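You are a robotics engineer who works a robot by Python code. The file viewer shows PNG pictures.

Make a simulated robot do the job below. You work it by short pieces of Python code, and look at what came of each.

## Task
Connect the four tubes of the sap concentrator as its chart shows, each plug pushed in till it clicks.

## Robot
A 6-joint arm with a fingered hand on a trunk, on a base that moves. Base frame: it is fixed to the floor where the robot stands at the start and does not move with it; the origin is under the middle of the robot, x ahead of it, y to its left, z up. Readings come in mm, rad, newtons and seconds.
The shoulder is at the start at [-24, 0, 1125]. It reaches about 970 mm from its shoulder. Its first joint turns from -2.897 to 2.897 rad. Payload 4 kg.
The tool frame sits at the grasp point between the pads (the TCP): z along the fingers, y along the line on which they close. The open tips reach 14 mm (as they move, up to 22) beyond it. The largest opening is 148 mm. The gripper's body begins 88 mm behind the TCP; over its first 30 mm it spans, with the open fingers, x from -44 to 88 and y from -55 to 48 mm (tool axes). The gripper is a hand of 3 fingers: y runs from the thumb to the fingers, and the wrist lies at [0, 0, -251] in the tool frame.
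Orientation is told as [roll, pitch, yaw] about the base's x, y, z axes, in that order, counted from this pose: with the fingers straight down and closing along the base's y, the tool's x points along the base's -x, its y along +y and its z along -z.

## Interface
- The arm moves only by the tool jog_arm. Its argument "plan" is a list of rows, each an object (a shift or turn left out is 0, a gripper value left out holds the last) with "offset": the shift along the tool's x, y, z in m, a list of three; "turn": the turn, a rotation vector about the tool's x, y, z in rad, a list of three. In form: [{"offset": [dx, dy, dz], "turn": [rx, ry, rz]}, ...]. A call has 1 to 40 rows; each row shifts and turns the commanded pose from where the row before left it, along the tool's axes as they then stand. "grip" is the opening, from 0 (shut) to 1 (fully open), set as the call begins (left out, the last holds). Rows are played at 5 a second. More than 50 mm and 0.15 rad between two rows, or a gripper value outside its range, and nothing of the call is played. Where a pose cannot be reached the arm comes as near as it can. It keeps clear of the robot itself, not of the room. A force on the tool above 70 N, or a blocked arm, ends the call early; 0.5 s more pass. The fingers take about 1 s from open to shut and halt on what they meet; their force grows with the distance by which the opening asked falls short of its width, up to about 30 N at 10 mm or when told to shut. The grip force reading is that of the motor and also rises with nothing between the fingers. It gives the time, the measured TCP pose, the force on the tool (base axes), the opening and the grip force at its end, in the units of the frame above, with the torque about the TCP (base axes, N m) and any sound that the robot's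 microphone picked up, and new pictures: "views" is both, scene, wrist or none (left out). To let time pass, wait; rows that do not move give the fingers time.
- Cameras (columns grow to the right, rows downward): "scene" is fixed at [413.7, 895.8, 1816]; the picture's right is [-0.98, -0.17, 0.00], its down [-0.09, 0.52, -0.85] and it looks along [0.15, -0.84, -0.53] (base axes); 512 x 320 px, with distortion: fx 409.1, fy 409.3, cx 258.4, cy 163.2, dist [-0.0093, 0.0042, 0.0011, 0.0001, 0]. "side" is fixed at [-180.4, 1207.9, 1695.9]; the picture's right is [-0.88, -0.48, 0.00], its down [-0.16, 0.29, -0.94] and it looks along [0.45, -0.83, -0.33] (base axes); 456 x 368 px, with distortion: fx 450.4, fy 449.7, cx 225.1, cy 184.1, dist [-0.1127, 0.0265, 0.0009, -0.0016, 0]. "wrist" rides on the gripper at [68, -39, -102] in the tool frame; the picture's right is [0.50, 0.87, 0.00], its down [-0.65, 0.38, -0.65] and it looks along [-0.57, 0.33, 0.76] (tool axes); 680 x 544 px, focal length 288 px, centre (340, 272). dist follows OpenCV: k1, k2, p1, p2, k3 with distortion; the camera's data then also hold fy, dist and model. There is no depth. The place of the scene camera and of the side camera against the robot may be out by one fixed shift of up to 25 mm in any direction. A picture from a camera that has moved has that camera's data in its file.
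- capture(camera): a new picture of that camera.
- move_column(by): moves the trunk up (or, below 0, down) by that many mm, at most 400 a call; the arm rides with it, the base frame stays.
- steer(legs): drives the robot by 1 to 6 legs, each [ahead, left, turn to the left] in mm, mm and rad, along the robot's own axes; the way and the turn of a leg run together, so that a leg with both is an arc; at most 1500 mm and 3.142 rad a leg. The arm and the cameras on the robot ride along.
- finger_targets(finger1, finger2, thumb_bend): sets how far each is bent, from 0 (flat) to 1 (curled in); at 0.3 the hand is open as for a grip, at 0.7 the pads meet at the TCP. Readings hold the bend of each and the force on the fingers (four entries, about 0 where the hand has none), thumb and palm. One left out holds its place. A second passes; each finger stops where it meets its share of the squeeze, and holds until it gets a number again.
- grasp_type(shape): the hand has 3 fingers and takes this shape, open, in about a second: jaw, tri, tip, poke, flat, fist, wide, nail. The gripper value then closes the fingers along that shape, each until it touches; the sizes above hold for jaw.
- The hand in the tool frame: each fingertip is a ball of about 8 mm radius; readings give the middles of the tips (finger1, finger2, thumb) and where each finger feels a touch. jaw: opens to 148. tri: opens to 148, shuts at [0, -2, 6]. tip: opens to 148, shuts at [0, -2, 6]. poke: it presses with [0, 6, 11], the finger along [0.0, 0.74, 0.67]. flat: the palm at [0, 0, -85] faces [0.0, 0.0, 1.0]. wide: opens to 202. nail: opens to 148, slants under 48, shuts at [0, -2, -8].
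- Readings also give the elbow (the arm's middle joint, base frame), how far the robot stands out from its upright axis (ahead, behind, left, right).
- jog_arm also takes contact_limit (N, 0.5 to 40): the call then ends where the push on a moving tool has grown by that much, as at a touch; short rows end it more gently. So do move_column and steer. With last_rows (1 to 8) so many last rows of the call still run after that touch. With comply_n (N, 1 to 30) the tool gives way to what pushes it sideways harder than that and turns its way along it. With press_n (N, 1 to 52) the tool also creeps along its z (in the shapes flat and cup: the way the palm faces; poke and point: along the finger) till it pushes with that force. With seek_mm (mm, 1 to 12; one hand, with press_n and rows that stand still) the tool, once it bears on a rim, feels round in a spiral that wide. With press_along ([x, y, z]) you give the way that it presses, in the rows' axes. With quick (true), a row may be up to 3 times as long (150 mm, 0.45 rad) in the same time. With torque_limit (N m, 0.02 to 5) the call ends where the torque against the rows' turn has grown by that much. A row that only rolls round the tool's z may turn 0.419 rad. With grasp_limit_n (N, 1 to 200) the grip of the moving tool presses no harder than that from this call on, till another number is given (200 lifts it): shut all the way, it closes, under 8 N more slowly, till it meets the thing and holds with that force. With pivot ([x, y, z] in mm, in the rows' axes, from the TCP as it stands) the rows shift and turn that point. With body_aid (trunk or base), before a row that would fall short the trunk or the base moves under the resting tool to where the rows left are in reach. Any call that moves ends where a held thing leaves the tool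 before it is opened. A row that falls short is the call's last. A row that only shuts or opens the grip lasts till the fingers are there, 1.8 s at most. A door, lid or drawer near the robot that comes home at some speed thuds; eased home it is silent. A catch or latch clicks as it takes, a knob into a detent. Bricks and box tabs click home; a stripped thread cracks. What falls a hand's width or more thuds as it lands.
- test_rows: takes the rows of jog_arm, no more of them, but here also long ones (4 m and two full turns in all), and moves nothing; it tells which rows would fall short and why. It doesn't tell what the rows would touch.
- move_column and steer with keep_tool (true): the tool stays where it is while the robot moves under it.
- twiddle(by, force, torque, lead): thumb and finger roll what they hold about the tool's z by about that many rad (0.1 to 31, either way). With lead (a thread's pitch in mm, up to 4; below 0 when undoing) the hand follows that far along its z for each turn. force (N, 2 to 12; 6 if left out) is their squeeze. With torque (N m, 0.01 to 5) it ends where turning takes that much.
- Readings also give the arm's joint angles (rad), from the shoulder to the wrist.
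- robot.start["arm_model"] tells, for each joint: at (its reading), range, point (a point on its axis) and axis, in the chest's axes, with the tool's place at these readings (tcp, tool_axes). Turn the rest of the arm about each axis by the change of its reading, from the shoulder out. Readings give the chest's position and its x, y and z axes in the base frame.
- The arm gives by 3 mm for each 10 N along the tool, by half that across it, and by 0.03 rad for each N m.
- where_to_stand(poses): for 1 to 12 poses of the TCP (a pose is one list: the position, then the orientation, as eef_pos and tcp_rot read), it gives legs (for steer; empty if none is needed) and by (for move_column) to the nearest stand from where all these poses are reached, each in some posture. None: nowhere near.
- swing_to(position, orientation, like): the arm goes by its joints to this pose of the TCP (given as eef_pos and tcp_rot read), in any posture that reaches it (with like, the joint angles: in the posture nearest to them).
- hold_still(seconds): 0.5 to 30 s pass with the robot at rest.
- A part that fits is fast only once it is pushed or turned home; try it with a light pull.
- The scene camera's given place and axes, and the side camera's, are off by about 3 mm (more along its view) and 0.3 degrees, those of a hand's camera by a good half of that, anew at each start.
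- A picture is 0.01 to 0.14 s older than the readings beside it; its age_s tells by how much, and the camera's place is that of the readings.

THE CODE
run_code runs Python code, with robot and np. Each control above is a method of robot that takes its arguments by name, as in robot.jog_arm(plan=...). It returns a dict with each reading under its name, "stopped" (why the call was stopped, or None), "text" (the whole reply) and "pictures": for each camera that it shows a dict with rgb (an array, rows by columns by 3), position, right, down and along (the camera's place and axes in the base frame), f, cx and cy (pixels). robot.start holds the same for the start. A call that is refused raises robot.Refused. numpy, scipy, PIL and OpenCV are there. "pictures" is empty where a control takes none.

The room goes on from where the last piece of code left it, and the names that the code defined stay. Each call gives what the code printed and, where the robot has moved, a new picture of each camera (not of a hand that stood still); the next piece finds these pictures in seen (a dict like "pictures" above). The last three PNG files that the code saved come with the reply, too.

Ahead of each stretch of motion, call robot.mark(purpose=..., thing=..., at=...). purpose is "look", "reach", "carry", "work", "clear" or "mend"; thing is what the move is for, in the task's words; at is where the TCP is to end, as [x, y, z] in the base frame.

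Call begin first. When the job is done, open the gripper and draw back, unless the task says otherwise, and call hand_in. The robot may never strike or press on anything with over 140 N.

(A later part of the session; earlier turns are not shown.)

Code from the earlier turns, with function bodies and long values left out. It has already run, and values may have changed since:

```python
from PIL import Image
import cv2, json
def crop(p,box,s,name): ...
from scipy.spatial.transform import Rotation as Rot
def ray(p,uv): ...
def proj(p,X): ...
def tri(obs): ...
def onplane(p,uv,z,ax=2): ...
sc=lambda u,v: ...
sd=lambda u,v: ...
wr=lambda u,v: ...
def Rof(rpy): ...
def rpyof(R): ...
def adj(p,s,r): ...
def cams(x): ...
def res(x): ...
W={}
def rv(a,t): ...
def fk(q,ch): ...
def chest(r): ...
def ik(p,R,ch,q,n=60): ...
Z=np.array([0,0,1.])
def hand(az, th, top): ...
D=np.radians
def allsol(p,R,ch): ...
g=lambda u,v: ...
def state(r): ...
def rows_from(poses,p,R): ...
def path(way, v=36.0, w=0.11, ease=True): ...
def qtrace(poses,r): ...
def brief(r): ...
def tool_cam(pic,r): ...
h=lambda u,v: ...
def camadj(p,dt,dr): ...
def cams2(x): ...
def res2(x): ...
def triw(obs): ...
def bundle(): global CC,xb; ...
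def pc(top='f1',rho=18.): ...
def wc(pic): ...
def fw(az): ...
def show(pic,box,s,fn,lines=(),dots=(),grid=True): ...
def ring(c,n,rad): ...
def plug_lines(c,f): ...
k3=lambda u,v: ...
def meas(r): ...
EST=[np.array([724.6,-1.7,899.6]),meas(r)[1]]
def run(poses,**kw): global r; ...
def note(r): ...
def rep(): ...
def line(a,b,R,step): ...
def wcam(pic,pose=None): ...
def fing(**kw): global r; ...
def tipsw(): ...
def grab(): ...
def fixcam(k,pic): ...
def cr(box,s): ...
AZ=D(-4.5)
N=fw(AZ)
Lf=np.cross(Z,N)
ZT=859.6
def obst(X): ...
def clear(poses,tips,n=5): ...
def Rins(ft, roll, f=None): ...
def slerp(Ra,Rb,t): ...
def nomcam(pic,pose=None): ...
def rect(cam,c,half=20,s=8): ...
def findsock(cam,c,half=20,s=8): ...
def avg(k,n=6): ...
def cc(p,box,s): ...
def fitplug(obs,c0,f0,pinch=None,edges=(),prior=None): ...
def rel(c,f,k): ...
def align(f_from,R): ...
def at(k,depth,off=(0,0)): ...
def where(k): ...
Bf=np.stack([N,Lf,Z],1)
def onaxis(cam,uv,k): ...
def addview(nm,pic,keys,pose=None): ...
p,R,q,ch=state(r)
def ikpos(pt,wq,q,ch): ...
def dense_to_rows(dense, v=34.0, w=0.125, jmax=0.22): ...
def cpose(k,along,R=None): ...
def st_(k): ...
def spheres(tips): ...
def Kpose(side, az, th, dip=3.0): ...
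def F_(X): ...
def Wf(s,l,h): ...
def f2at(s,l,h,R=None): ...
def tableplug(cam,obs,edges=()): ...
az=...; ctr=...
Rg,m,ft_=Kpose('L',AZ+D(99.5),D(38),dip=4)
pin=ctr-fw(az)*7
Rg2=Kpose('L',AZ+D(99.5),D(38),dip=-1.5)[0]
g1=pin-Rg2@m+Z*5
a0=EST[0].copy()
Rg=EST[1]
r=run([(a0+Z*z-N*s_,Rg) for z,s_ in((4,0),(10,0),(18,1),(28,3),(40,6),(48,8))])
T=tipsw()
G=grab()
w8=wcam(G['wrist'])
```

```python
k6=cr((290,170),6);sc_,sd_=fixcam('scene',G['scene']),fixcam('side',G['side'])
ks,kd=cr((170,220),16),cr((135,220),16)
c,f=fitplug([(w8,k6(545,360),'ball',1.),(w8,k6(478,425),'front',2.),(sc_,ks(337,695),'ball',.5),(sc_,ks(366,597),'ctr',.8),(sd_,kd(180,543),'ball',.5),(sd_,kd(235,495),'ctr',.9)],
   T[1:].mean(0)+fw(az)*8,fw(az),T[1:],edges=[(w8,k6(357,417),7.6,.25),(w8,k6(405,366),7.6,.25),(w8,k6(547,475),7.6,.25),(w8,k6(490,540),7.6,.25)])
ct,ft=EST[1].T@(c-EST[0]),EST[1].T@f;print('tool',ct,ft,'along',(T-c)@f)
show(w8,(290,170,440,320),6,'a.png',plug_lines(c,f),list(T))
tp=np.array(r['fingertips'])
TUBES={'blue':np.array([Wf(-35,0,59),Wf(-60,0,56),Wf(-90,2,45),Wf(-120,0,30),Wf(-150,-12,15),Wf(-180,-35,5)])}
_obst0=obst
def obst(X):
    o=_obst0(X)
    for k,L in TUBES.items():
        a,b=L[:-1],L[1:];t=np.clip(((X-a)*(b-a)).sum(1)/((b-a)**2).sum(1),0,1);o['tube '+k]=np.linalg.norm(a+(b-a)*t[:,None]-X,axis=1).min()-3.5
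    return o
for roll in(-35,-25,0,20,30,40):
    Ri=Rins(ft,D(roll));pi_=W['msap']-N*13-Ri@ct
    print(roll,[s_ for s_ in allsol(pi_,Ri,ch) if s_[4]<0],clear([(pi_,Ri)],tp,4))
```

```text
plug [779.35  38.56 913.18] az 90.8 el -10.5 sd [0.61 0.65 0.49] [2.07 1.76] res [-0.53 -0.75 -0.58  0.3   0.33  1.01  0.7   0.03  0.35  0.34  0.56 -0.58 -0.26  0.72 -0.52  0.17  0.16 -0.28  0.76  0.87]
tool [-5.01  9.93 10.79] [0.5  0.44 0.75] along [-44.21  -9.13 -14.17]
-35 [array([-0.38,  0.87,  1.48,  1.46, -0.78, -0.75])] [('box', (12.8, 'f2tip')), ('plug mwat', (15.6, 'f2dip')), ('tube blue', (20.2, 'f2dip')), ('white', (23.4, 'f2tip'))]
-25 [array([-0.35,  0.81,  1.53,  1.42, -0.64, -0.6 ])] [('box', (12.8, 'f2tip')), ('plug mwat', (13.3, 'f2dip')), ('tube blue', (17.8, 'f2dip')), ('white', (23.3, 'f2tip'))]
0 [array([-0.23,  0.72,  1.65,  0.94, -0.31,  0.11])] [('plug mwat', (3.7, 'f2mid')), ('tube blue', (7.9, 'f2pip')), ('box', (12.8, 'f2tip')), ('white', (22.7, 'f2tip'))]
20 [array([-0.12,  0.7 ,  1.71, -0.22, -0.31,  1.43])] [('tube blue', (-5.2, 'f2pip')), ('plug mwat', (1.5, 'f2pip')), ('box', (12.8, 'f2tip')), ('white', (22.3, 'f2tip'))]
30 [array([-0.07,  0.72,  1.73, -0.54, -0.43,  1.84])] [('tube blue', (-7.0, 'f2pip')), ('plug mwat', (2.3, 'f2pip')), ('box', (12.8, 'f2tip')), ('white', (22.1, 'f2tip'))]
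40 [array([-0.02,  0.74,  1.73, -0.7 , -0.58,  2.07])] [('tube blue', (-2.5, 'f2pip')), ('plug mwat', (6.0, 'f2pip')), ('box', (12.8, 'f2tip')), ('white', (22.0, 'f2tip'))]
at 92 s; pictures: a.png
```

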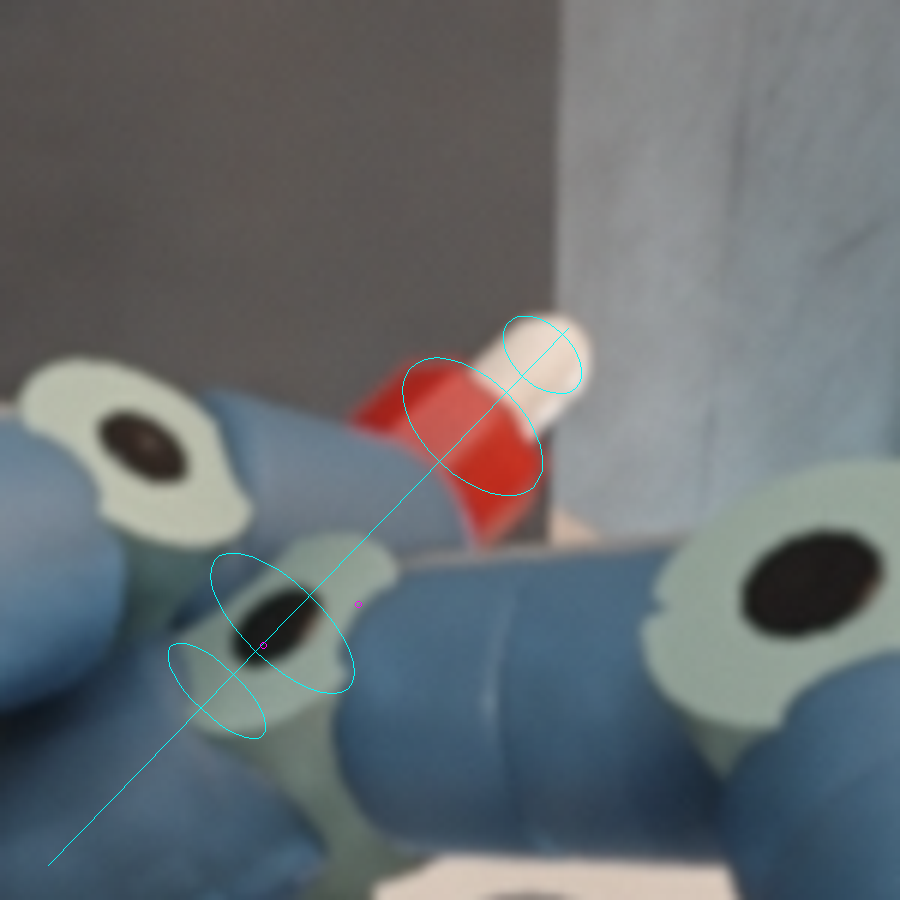

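```python
def inhand(): return EST[0]+EST[1]@ct,EST[1]@ft
def plugway(way,**kw):
    # way: (plug centre, R) after the present pose
    c,_=inhand();pp_=path([(c,EST[1])]+way,**kw);return [(c_-R@ct,R) for c_,R in pp_]
def dirn(psi,el): return fw(AZ+D(psi))*np.cos(D(el))+Z*np.sin(D(el))
print([(x,np.degrees(Rot.from_matrix(Rins(ft,D(x),f).T@EST[1]).magnitude()).round()) for x in(-25,-20,-15,-10,-5)])
Ri=Rins(ft,D(-15))
ps=plugway([(Wf(-80,135,66),Rins(ft,D(-8),dirn(55,6))),(Wf(-70,85,66),Rins(ft,D(-8),dirn(20,9))),(W['msap']-N*42,Ri)],v=22,w=.11)
qq=qtrace(ps,r);print(len(ps),qq[:,:6],clear(ps,tp))
t=robot.test_rows(plan=rows_from(ps,*EST));print(t['text'])
```

```text
[(-25, np.float64(13.0)), (-20, np.float64(8.0)), (-15, np.float64(3.0)), (-10, np.float64(2.0)), (-5, np.float64(7.0))]
19 [[-0.1   0.86  1.26 -2.23 -0.86  1.82]
 [-0.09  0.83  1.34 -2.14 -0.81  1.78]
 [-0.08  0.8   1.43 -2.01 -0.75  1.72]
 [-0.08  0.77  1.51 -1.86 -0.7   1.66]
 [-0.07  0.74  1.59 -1.7  -0.67  1.57]
 [-0.07  0.72  1.66 -1.53 -0.64  1.48]
 [-0.07  0.7   1.73 -1.34 -0.62  1.38]
 [-0.08  0.69  1.79 -1.14 -0.61  1.26]
 [-0.1   0.68  1.84 -0.93 -0.62  1.14]
 [-0.12  0.67  1.89 -0.72 -0.63  1.03]
 [-0.14  0.67  1.93 -0.51 -0.64  0.92]
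 [-0.17  0.66  1.95 -0.31 -0.65  0.82]
 [-0.2   0.66  1.96 -0.11 -0.64  0.72]
 [-0.23  0.66  1.95  0.11 -0.62  0.6 ]
 [-0.26  0.66  1.92  0.34 -0.57  0.45]
 [-0.29  0.66  1.87  0.61 -0.53  0.24]
 [-0.31  0.69  1.79  0.92 -0.51 -0.01]
 [-0.32  0.71  1.73  1.13 -0.52 -0.2 ]
 [-0.32  0.72  1.7   1.24 -0.53 -0.29]] [('tube blue', (16.9, 'f2dip')), ('plug mwat', (17.6, 'f2dip')), ('box', (27.1, 'f2pip')), ('table', (39.1, 'f2tip')), ('white', (51.8, 'f2tip'))]
every row is in reach
fingertips at the last pose, as now bent (base frame): [[760.0, -79.0, 928.0], [793.0, -104.0, 912.0], [790.0, -80.0, 930.0]]
at 92 s; pictures: scene, wrist, side
```

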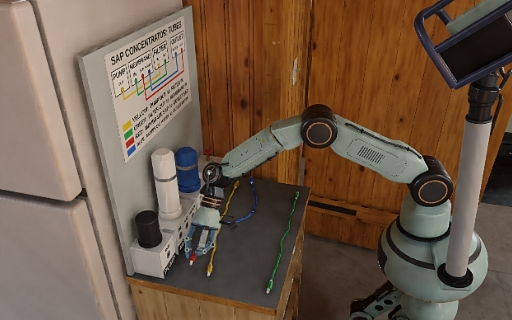

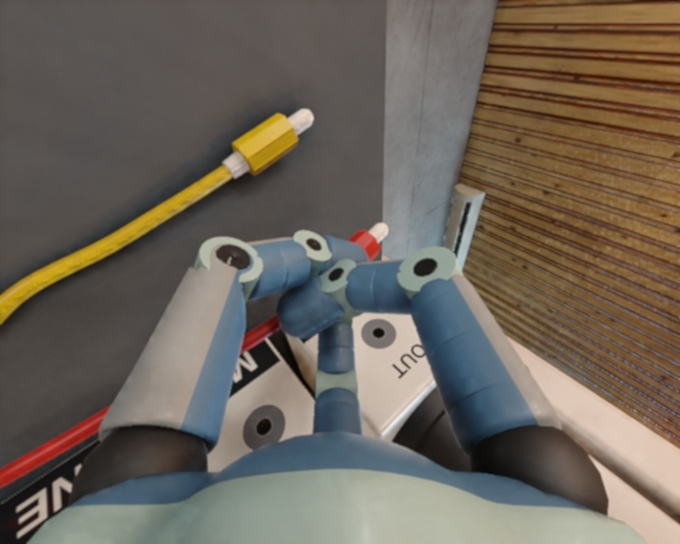

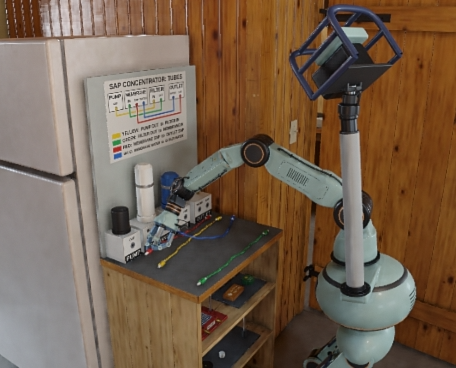

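```python
robot.mark(purpose="carry",thing="red tube's left plug",at=list(map(float,ps[-1][0])))
r=run(ps);rep()
def look(k,others=()):
    global G,w8,sc_,sd_,T,c,f,kw_,ks,kd
    G=grab();G['scene']=avg('scene',3);G['side']=avg('side',3)
    w8=wcam(G['wrist']);T=tipsw();c,f=inhand();sc_,sd_=fixcam('scene',G['scene']),fixcam('side',G['side'])
    for kk_ in (k,)+tuple(others):
        X,o,i=findsock(w8,W[kk_]);print(kk_,None if X is None else (X-W[kk_])@Bf,i)
    out=[]
    for cam,hw,s_,fn in((w8,60,8,'a.png'),(sc_,14,30,'b.png'),(sd_,14,30,'c.png')):
        u,v=proj(cam,c+f*15)[0].round().astype(int);box=(u-hw,v-hw,u+hw,v+hw);out.append(cr(box,s_))
        show(cam,box,s_,fn,plug_lines(c,f)+[ring(W[k],N,12)],list(T[1:]))
    kw_,ks,kd=out
look('msap',('min',))
```

```text
{'stopped': 'stopped in row 9: the held thing left the tool; the commanded pose is now the measured one', 'eef_pos': [757.7, 2.5, 927.7], 'tcp_rot': [0.805, 0.505, -1.106], 'wrist_force': [-0.1, -1.3, -0.1], 'moment': [0.04, 0.0, 0.0], 'finger_gap': 16.0, 'grip_force': 11.0, 'bend': [0.91, 0.6, 0.73], 'finger forces': [0.1, 10.2, 0.1, 0.1, 11.1, 0.1], 'fingertips': [[-15.6, -8.6, -28.8], [-23.7, 7.5, 10.8], [-0.1, 1.2, -3.5]], 'joint angles': [-0.068, 0.71, 0.0, 1.705, -1.398, -0.632, 1.417]}
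['touch: [-, [-18.2, 4.6, 9.6], [-5.4, 5.0, 4.3]]', 'stopped in row 9: the held thing left the tool; the commanded pose is now the measured one']
EST [758.13   2.27 928.32] meas [758.13   2.27 928.32]
scene 1.161920166015625
side 0.8949513729977117
msap None None
min [-0.   -0.66 -0.52] (58, array([ 0.66,  0.52, 11.91]), np.float64(0.05))
at 94 s; pictures: scene, wrist, side, a.png, b.png, c.png
```

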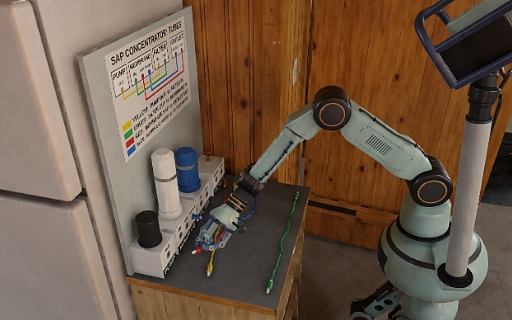

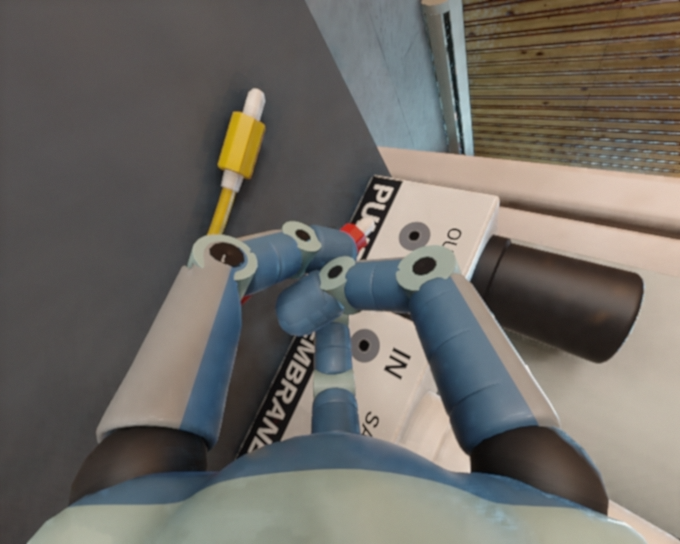

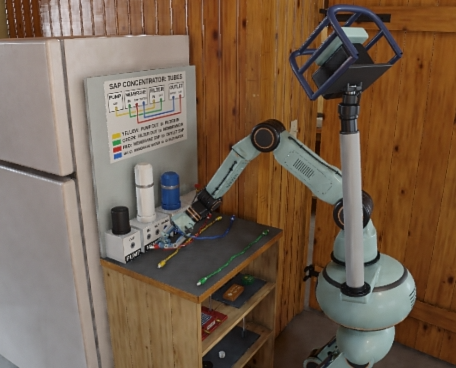

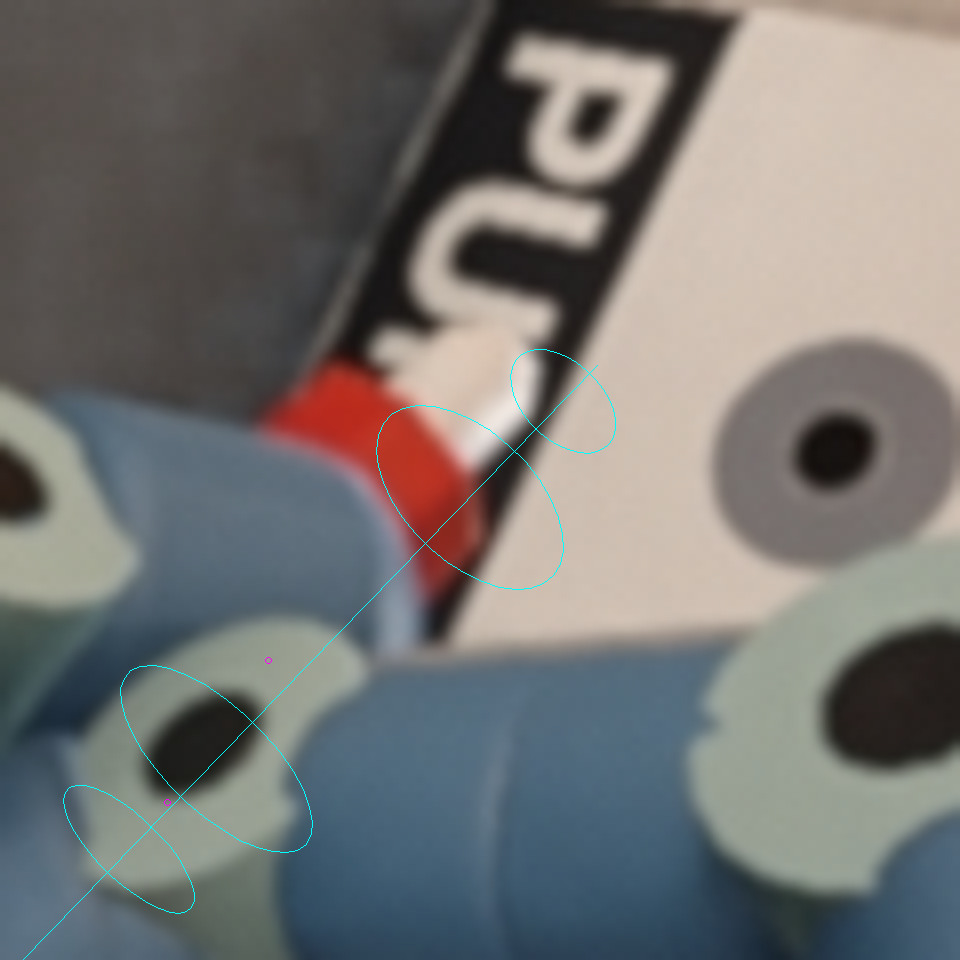

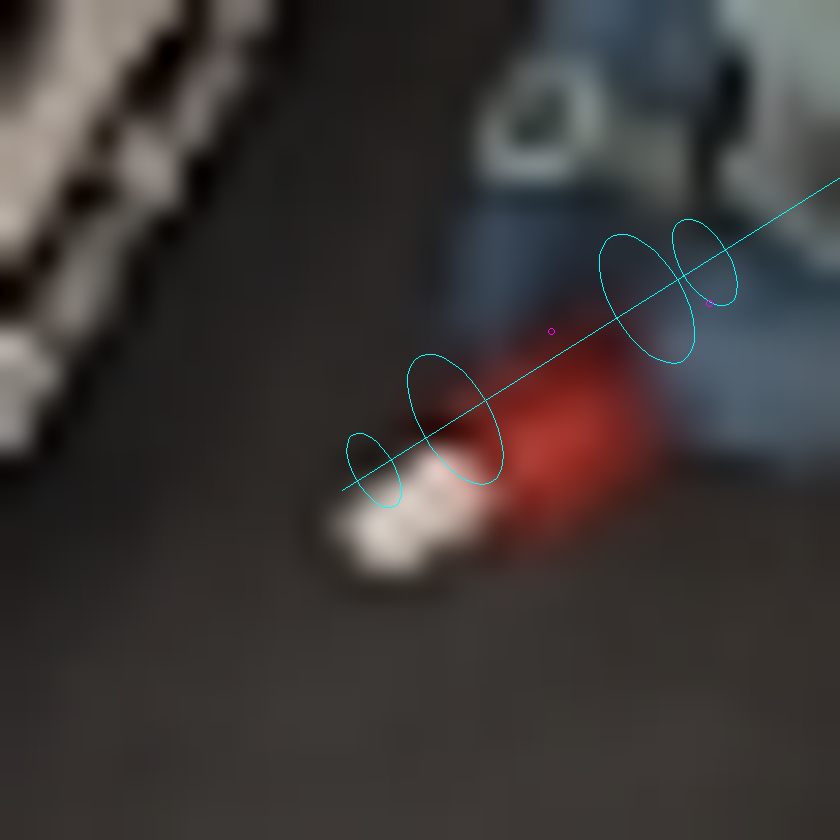

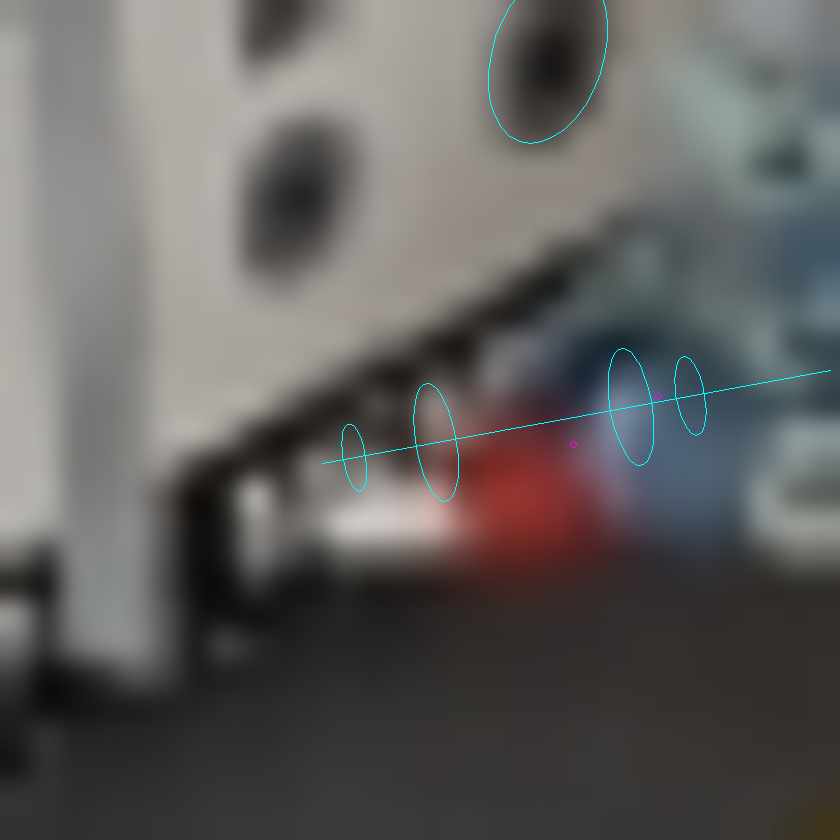

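```python
def refit(obs,edges=(),prior=None,pinch=True):
    global c,f,ct,ft
    c,f=fitplug(obs,c,f,PIN() if pinch else None,edges=edges,prior=prior)
    ct,ft=EST[1].T@(c-EST[0]),EST[1].T@f
    p2=PIN();d=p2.mean(0)-c;chd=(p2[0]-p2[1])/np.linalg.norm(p2[0]-p2[1])
    print('tool',ct,ft,'along',(p2-c)@f,'off-chord %.1f'%(d@np.cross(chd,f)))
SIDE='L'
def PIN(): return T[[1,2]] if SIDE=='L' else T[[0,2]]
refit([(w8,kw_(482,380),'ball',1.),(w8,kw_(395,455),'front',2.),(sc_,ks(388,537),'ball',.5),(sc_,ks(560,440),'ctr',.8),(sd_,kd(355,525),'ball',.6),(sd_,kd(535,500),'ctr',1.)],
  edges=[(w8,kw_(265,415),7.6,.25),(w8,kw_(325,362),7.6,.25),(w8,kw_(482,548),7.6,.25),(w8,kw_(440,592),7.6,.25)])
show(w8,(290,170,440,320),6,'a.png',plug_lines(c,f),list(T))
```

```text
plug [772.6    6.11 920.07] az 55.9 el 0.2 sd [0.78 0.63 0.55] [2.1 2. ] res [-0.2  -0.74 -0.16  0.59 -0.94 -0.92 -0.09 -1.4  -0.15 -0.92 -0.01 -1.03  0.6  -0.28  0.36 -0.01  1.06  0.09  1.89  0.69]
tool [-6.65  6.01 14.56] [0.43 0.44 0.79] along [ -9.65 -13.55] off-chord 3.8
at 94 s; pictures: a.png
```

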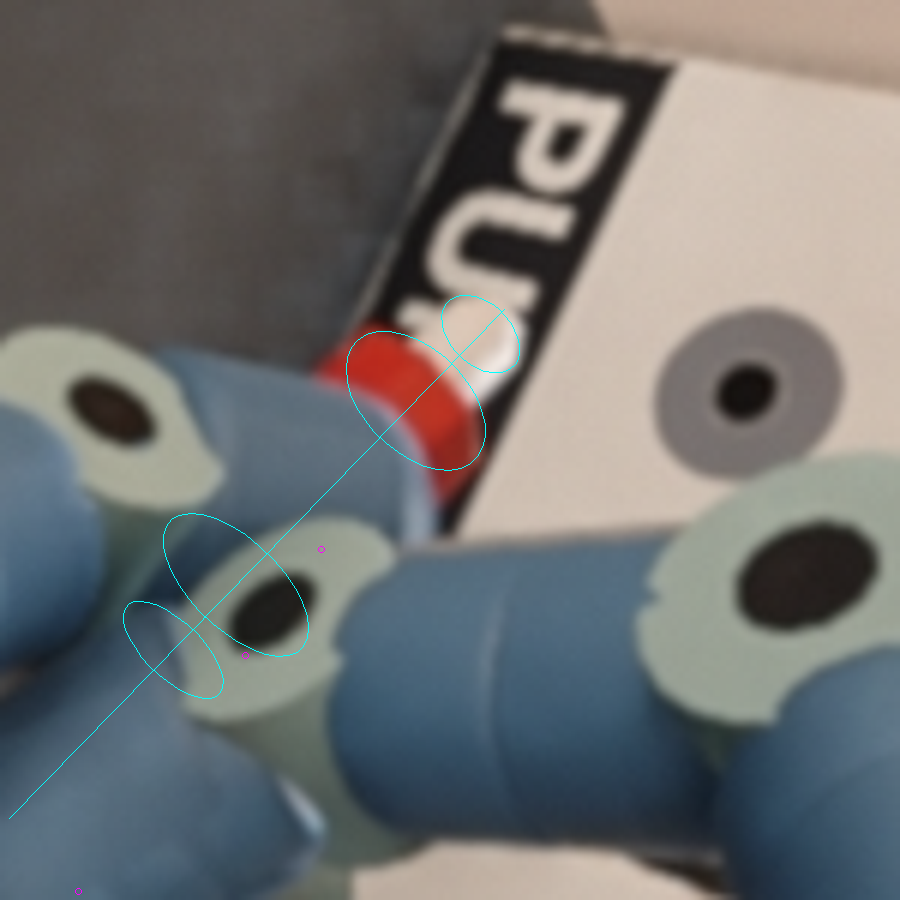

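```python
tp=np.array(r['fingertips'])
Ri=Rins(ft,D(-15))
ps=plugway([(Wf(-68,85,64),Rins(ft,D(-10),dirn(22,5))),(W['msap']-N*42,Ri)],v=20,w=.1)
qq=qtrace(ps,r);print(len(ps),qq[::3,:6],qq[-1],clear(ps,tp))
r=run(ps);rep()
look('msap',('min',))
```

```text
13 [[-0.07  0.7   1.73 -1.33 -0.62  1.37]
 [-0.12  0.66  1.88 -0.73 -0.57  0.97]
 [-0.2   0.65  1.96 -0.09 -0.6   0.6 ]
 [-0.28  0.66  1.88  0.57 -0.56  0.18]
 [-0.32  0.71  1.74  1.07 -0.58 -0.19]] [-0.32  0.71  1.74  1.07 -0.58 -0.19  0.  ] [('tube blue', (16.4, 'f2dip')), ('plug mwat', (17.0, 'f2dip')), ('box', (42.7, 'f2tip')), ('table', (46.1, 'thpip')), ('white', (53.0, 'f2tip'))]
{'stopped': None, 'eef_pos': [792.5, -79.0, 925.3], 'tcp_rot': [0.886, 0.353, -2.131], 'wrist_force': [0.3, 0.0, 0.8], 'moment': [-0.01, -0.04, 0.01], 'finger_gap': 17.1, 'grip_force': 0.1, 'bend': [0.91, 0.68, 0.74], 'finger forces': [0.0, 0.0, 0.0, 0.0, 0.0, 0.0], 'fingertips': [[-15.1, -10.1, -28.6], [-9.9, 5.1, 7.3], [0.9, 2.4, -3.1]], 'joint angles': [-0.326, 0.717, 0.0, 1.74, 1.084, -0.581, -0.206]}
[]
EST [792.52 -79.11 925.39] meas [792.31 -79.15 924.88]
scene 0.7974446614583334
side 0.812070938215103
msap [0.   0.58 0.54] (70, array([-0.58, -0.54, 11.82]), np.float64(0.06))
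min [-0.    0.67  0.28] (72, array([-0.67, -0.28, 11.89]), np.float64(0.04))
at 98 s; pictures: scene, wrist, side, a.png, b.png, c.png
```

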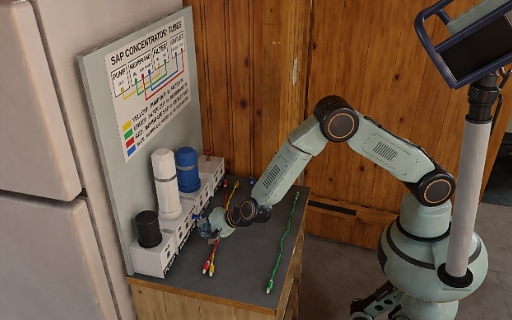

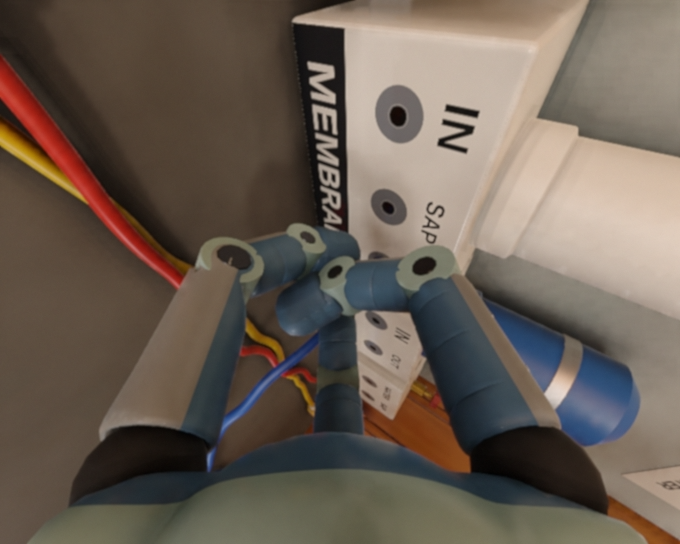

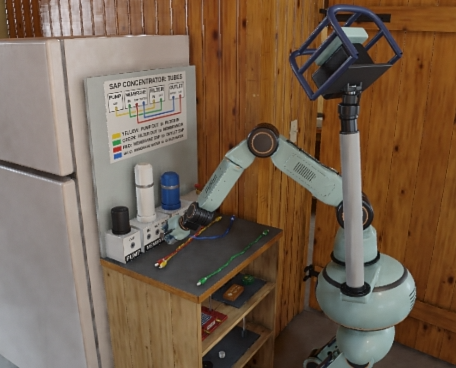

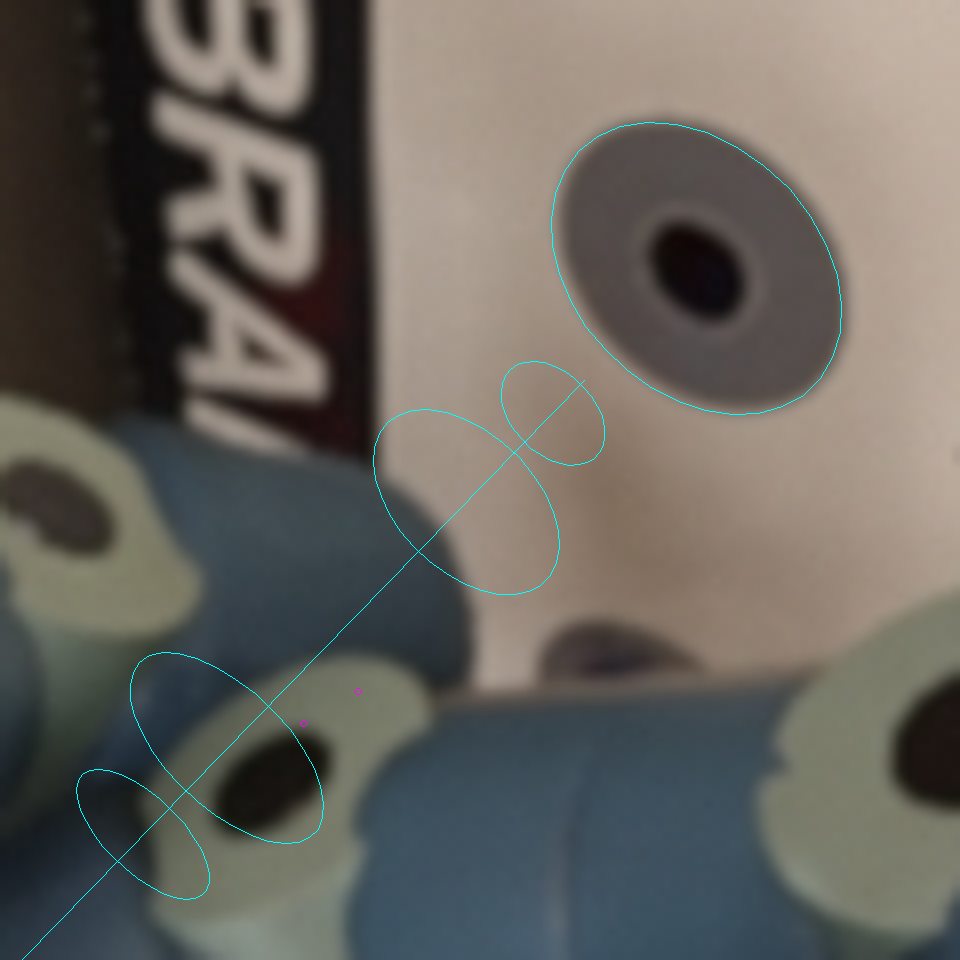

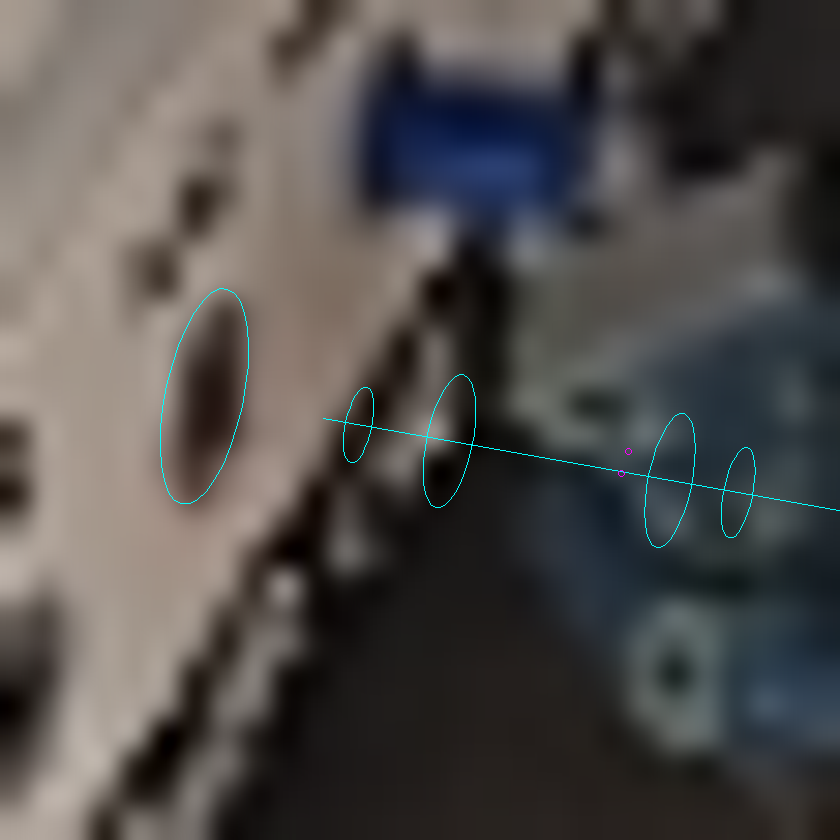

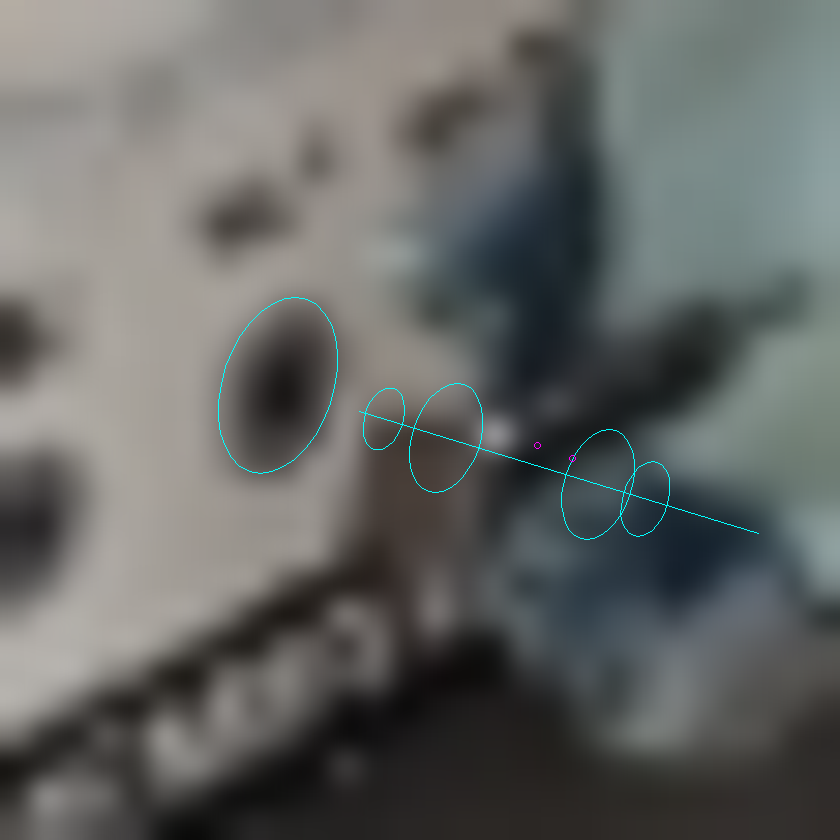

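```python
crop(G['scene'],(180,170,270,290),9,'a.png');crop(G['side'],(140,200,240,290),10,'b.png')
def topview(cam,box=(-300,10,-340,240),s=1.8,h=4):
    ss=np.arange(box[1],box[0],-1/s);ll=np.arange(box[3],box[2],-1/s);Lg,Sg=np.meshgrid(ll,ss)
    X=W['mwat']+Sg.reshape(-1,1)*N+Lg.reshape(-1,1)*Lf;X[:,2]=ZT+h
    uv=proj(cam,X).astype(np.float32).reshape(len(ss),len(ll),2);uv[((X-cam['position'])@cam['along']<10).reshape(len(ss),len(ll))]=-10
    im=np.ascontiguousarray(cv2.remap(cam['rgb'],uv[...,0],uv[...,1],cv2.INTER_CUBIC))
    for l in range(int(np.ceil(box[2]/50))*50,box[3],50):
        x=int((box[3]-l)*s);cv2.line(im,(x,0),(x,8),(0,255,255),1);cv2.putText(im,str(l),(x-12,20),0,.38,(0,255,255))
    for s_ in range(int(np.ceil(box[0]/50))*50,box[1],50):
        y=int((box[1]-s_)*s);cv2.line(im,(0,y),(8,y),(0,255,255),1);cv2.putText(im,str(s_),(10,y+4),0,.38,(0,255,255))
    return im
Image.fromarray(np.vstack([topview(sc_),topview(sd_)])).save('c.png')
```

```text
at 98 s; pictures: a.png, b.png, c.png
```

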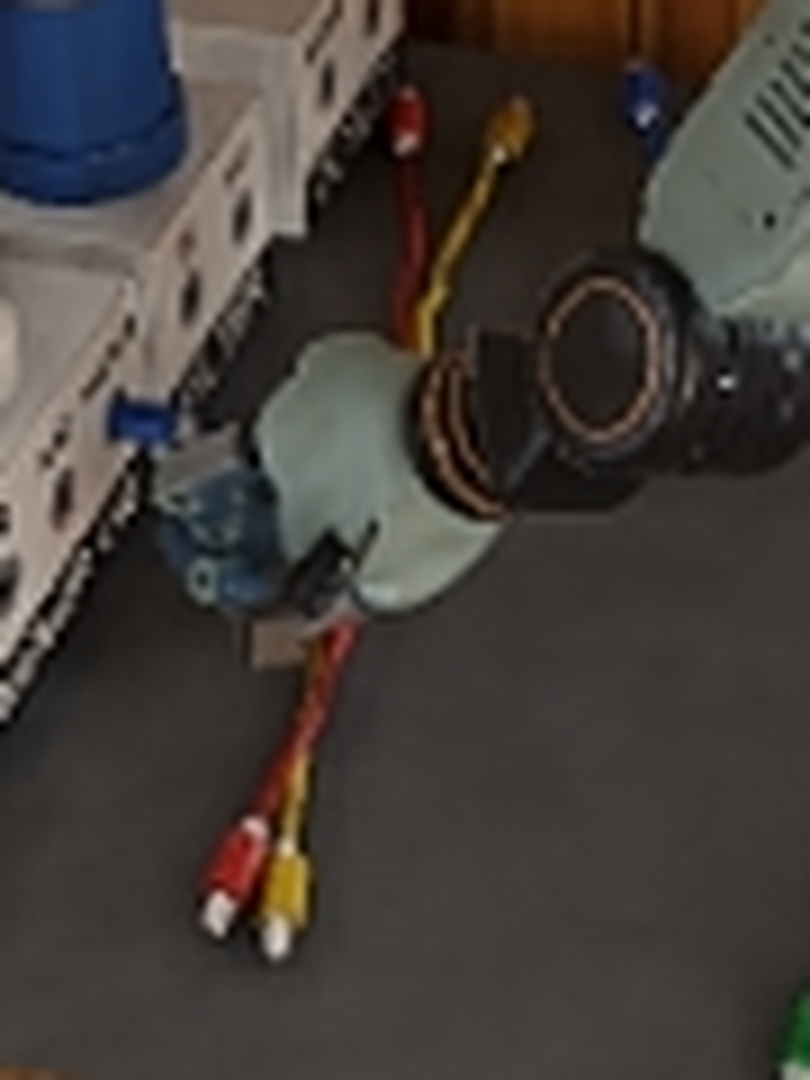

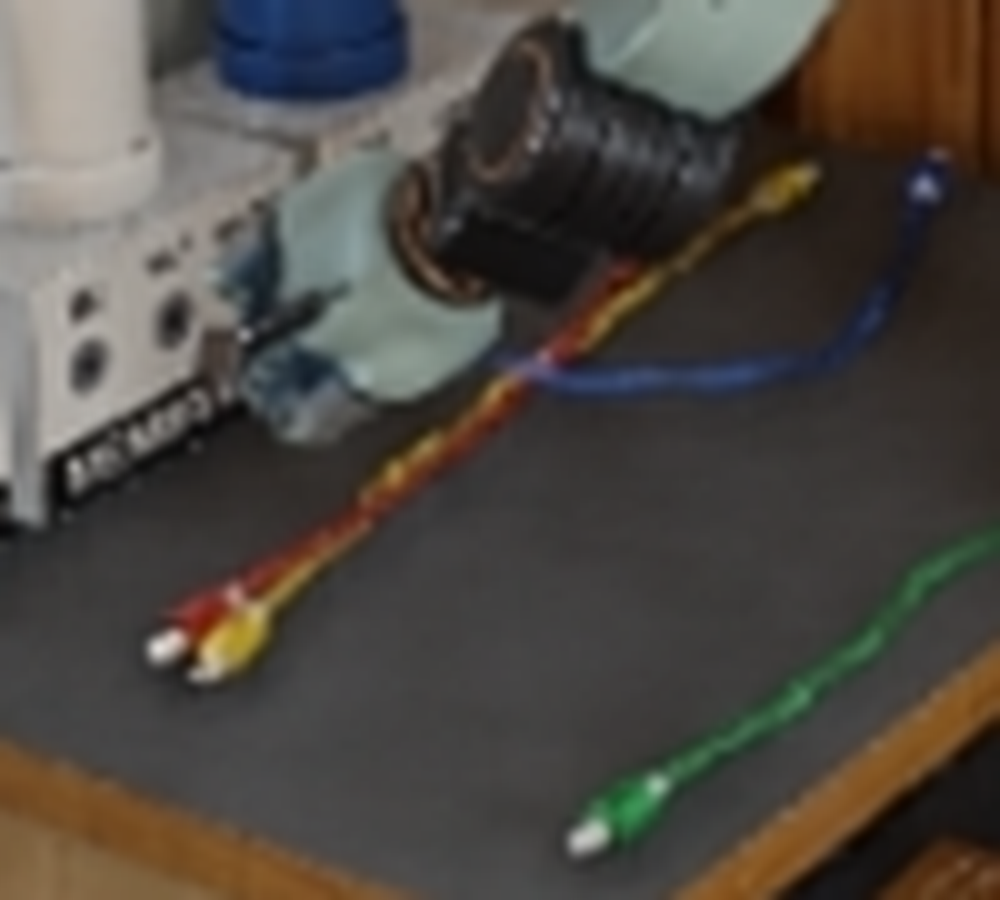

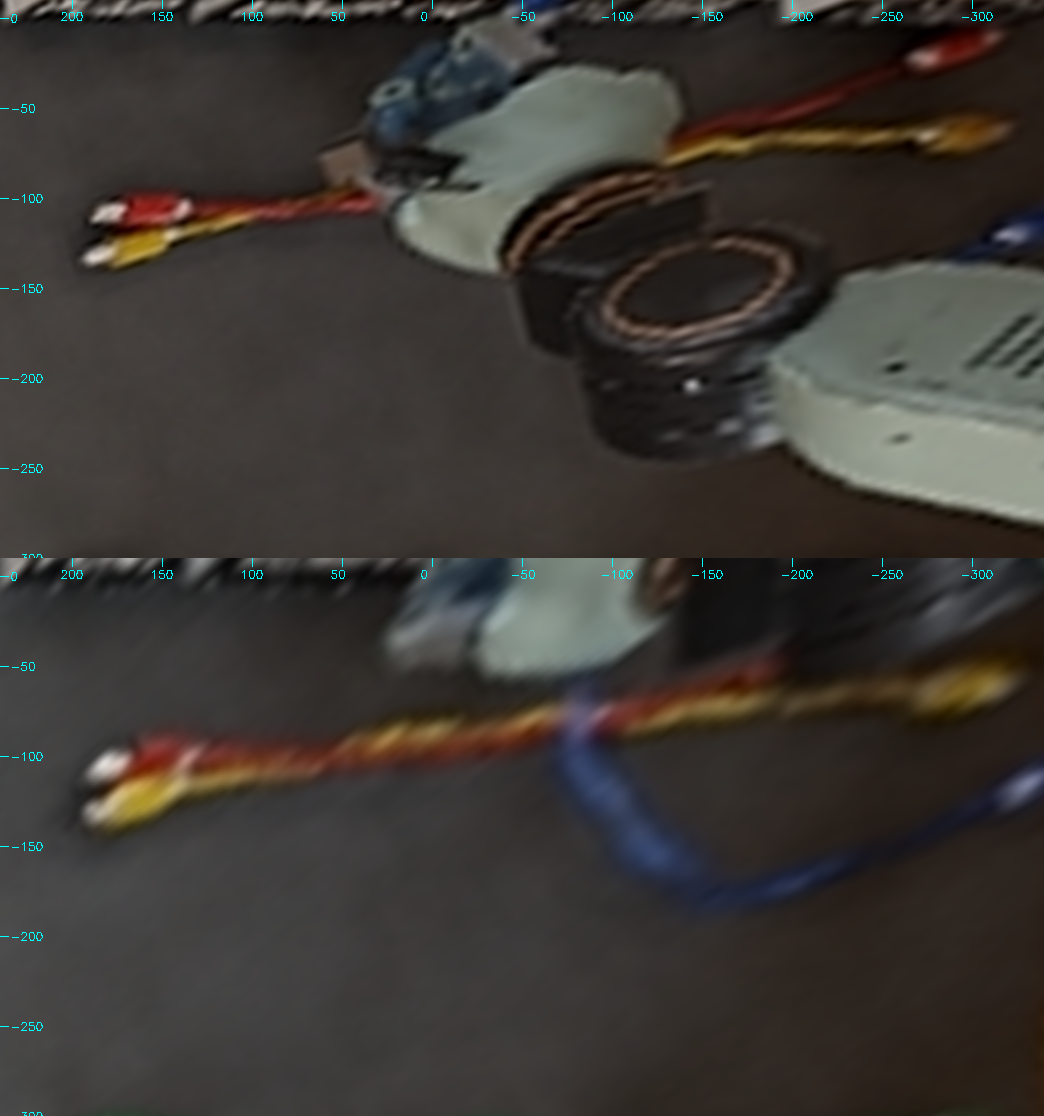

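```python
TN=np.array([[20.4,11.8,6],[-20.4,11.8,6],[0,-23.5,6.]])
def handd(az,th,dip,top='f1'): return rv(fw(az),D(dip))@hand(az,th,top)
Rk=handd(AZ+D(58),D(44),14)
def f2at(s,l,h,R=None):
    R=Rk if R is None else R
    return Wf(s,l,h)-R@TN[1]
pr=f2at(-116.5,162,11);print({nm:F_(pr+Rk@c_).round().tolist() for nm,c_,rad in spheres(TN)})
TUBES['blue']=np.array([Wf(-35,0,59),Wf(-60,0,56),Wf(-90,-3,47),Wf(-120,-15,35),Wf(-150,-45,20),Wf(-175,-110,5)])
h0=f2at(-115,162,33)
ps=path([tuple(EST),(Wf(-95,100,85),hand(AZ+D(22),D(56),'f1')),(h0,Rk)],v=26,w=.11)
qq=qtrace(ps,r);print(len(ps),qq[:,3:6].T,clear(ps[2:],TN))
robot.mark(purpose="mend",thing="red tube's left plug, parted from the yellow one",at=list(map(float,pr)))
r=run(ps,grip=.21);rep()
G=grab();w8=wcam(G['wrist']);T=tipsw();print(F_(T))
show(w8,(230,160,430,360),5,'a.png',[],list(T)+[Wf(-116.5,162,11)])
```

```text
{'f1tip': [-115.0, 191.0, 40.0], 'f1dip': [-112.0, 186.0, 58.0], 'f1mid': [-110.0, 182.0, 75.0], 'f1pip': [-108.0, 177.0, 91.0], 'f1prox': [-117.0, 157.0, 103.0], 'f1root': [-126.0, 137.0, 114.0], 'f1palm': [-133.0, 123.0, 122.0], 'f2tip': [-117.0, 162.0, 11.0], 'f2dip': [-115.0, 143.0, 16.0], 'f2mid': [-114.0, 127.0, 20.0], 'f2pip': [-112.0, 110.0, 25.0], 'f2prox': [-121.0, 99.0, 45.0], 'f2root': [-129.0, 88.0, 66.0], 'f2palm': [-136.0, 81.0, 81.0], 'thtip': [-150.0, 183.0, 21.0], 'thdip': [-164.0, 174.0, 30.0], 'thmid': [-177.0, 167.0, 39.0], 'thpip': [-190.0, 159.0, 48.0], 'thprox': [-188.0, 141.0, 65.0], 'throot': [-186.0, 124.0, 82.0], 'thpalm': [-184.0, 111.0, 95.0], 'palm': [-155.0, 91.0, 113.0], 'neck': [-164.0, 66.0, 140.0], 'neck2': [-173.0, 38.0, 168.0], 'wrist': [-184.0, 4.0, 203.0], 'cam': [-189.0, 160.0, 149.0]}
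14 [[ 1.01  0.86  0.63  0.37  0.12 -0.14 -0.4  -0.66 -0.93 -1.2  -1.44 -1.66 -1.78 -1.83]
 [-0.55 -0.51 -0.49 -0.49 -0.51 -0.53 -0.54 -0.52 -0.52 -0.52 -0.56 -0.61 -0.66 -0.69]
 [-0.13  0.04  0.3   0.58  0.84  1.08  1.29  1.5   1.7   1.9   2.09  2.26  2.35  2.39]] [('table', (24.0, 'f2tip')), ('tube blue', (36.2, 'f2dip')), ('plug mwat', (39.8, 'f2dip')), ('box', (45.0, 'f1tip')), ('white', (59.1, 'f1tip'))]
{'stopped': None, 'eef_pos': [726.1, 39.6, 910.0], 'tcp_rot': [0.184, 0.777, -1.705], 'wrist_force': [0.8, -0.2, -0.3], 'moment': [0.0, 0.02, 0.01], 'finger_gap': 31.0, 'grip_force': 0.1, 'bend': [0.62, 0.62, 0.62], 'finger forces': [0.0, 0.0, 0.0, 0.0, 0.0, 0.1], 'fingertips': [[20.6, 12.3, 5.8], [-21.3, 12.1, 6.1], [-0.1, -22.6, 5.9]], 'joint angles': [-0.115, 0.752, 0.0, 1.592, -1.834, -0.688, 2.386]}
[]
EST [727.74  39.49 909.69] meas [726.91  39.46 909.75]
[[-114.06  190.75   62.15]
 [-115.86  161.18   32.52]
 [-148.87  182.48   43.  ]]
at 101 s; pictures: scene, wrist, side, a.png
```

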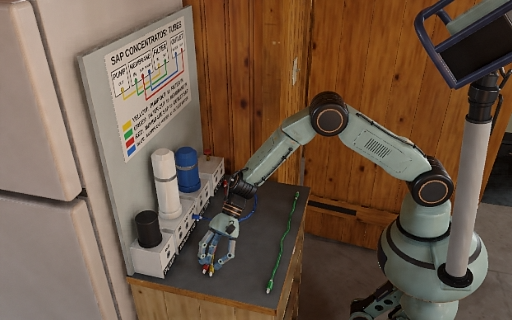

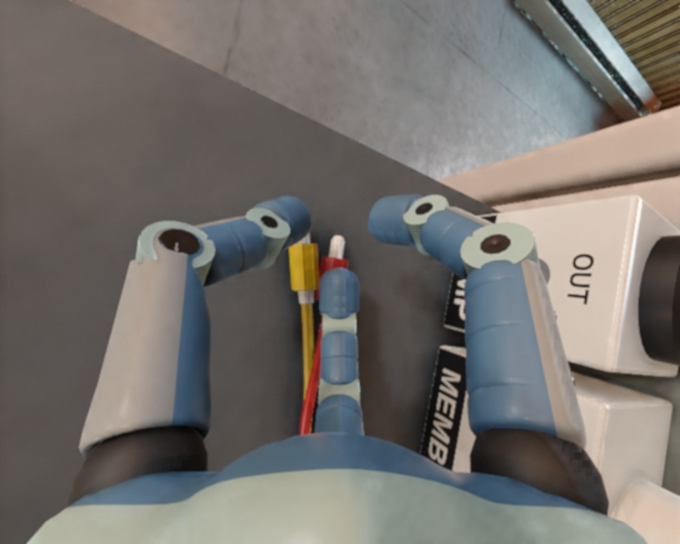

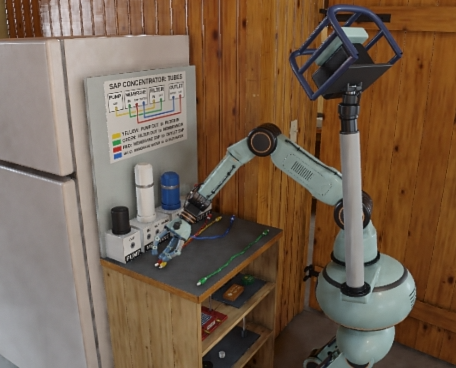

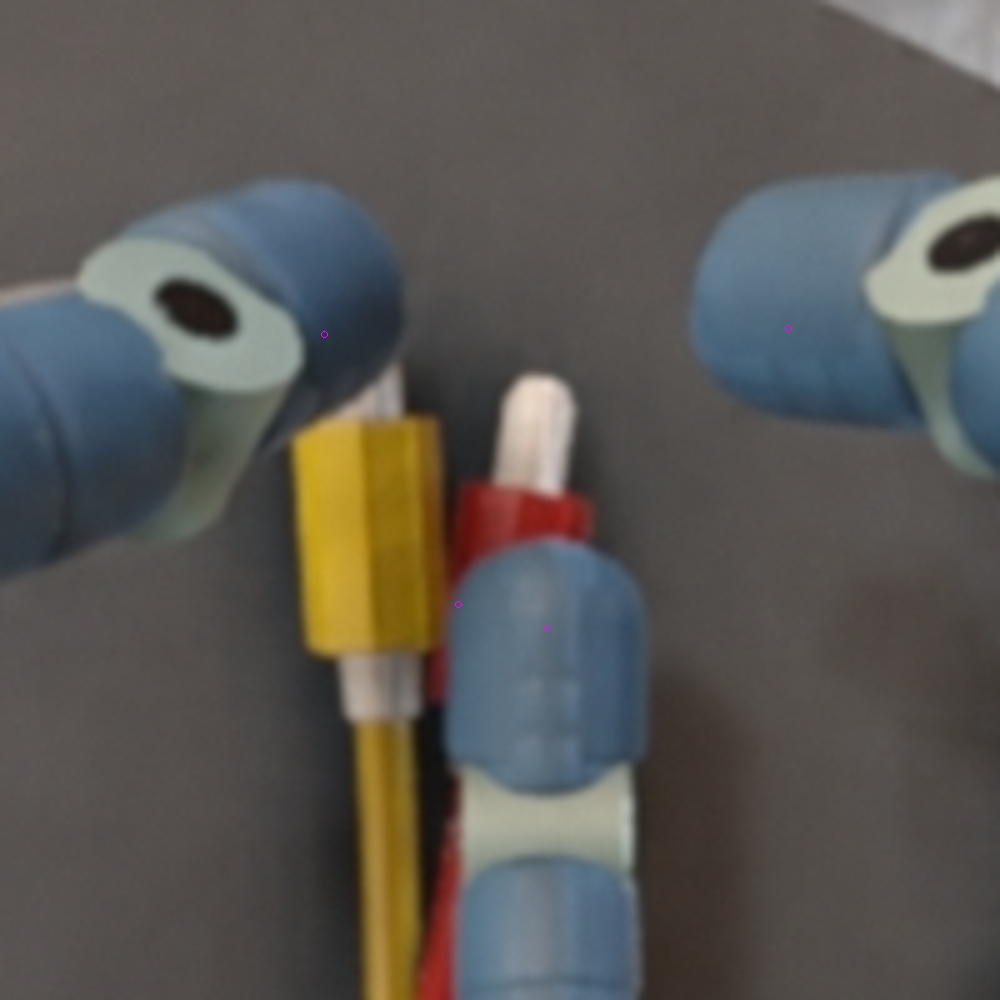

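```python
k5=cr((230,160),5)
yc,yaz=tableplug(w8,[(k5(367,428),'front'),(k5(372,652),'rear'),(k5(383,716),'collar')],[(k5(293,440),7.6),(k5(310,650),7.6),(k5(440,430),7.6),(k5(445,600),7.6)])
rc,raz=tableplug(w8,[(k5(540,412),'ball'),(k5(526,492),'front')],[(k5(592,505),7.6),(k5(460,490),7.6),(k5(432,695),7.6)])
show(w8,(270,210,390,330),8,'a.png',plug_lines(yc,fw(yaz))+plug_lines(rc,fw(raz)))
```

```text
plug [-127.26  167.58    7.4 ] heading off the panel normal 105.5 res [-0.12 -0.42  1.28 -0.45 -0.17  0.83  0.96 -0.73  1.   -0.21  1.22]
plug [-108.03  163.79    7.4 ] heading off the panel normal 93.5 res [-0.19 -0.73  0.11  0.72  0.35  0.48 -0.09  0.9 ]
at 101 s; pictures: a.png
```

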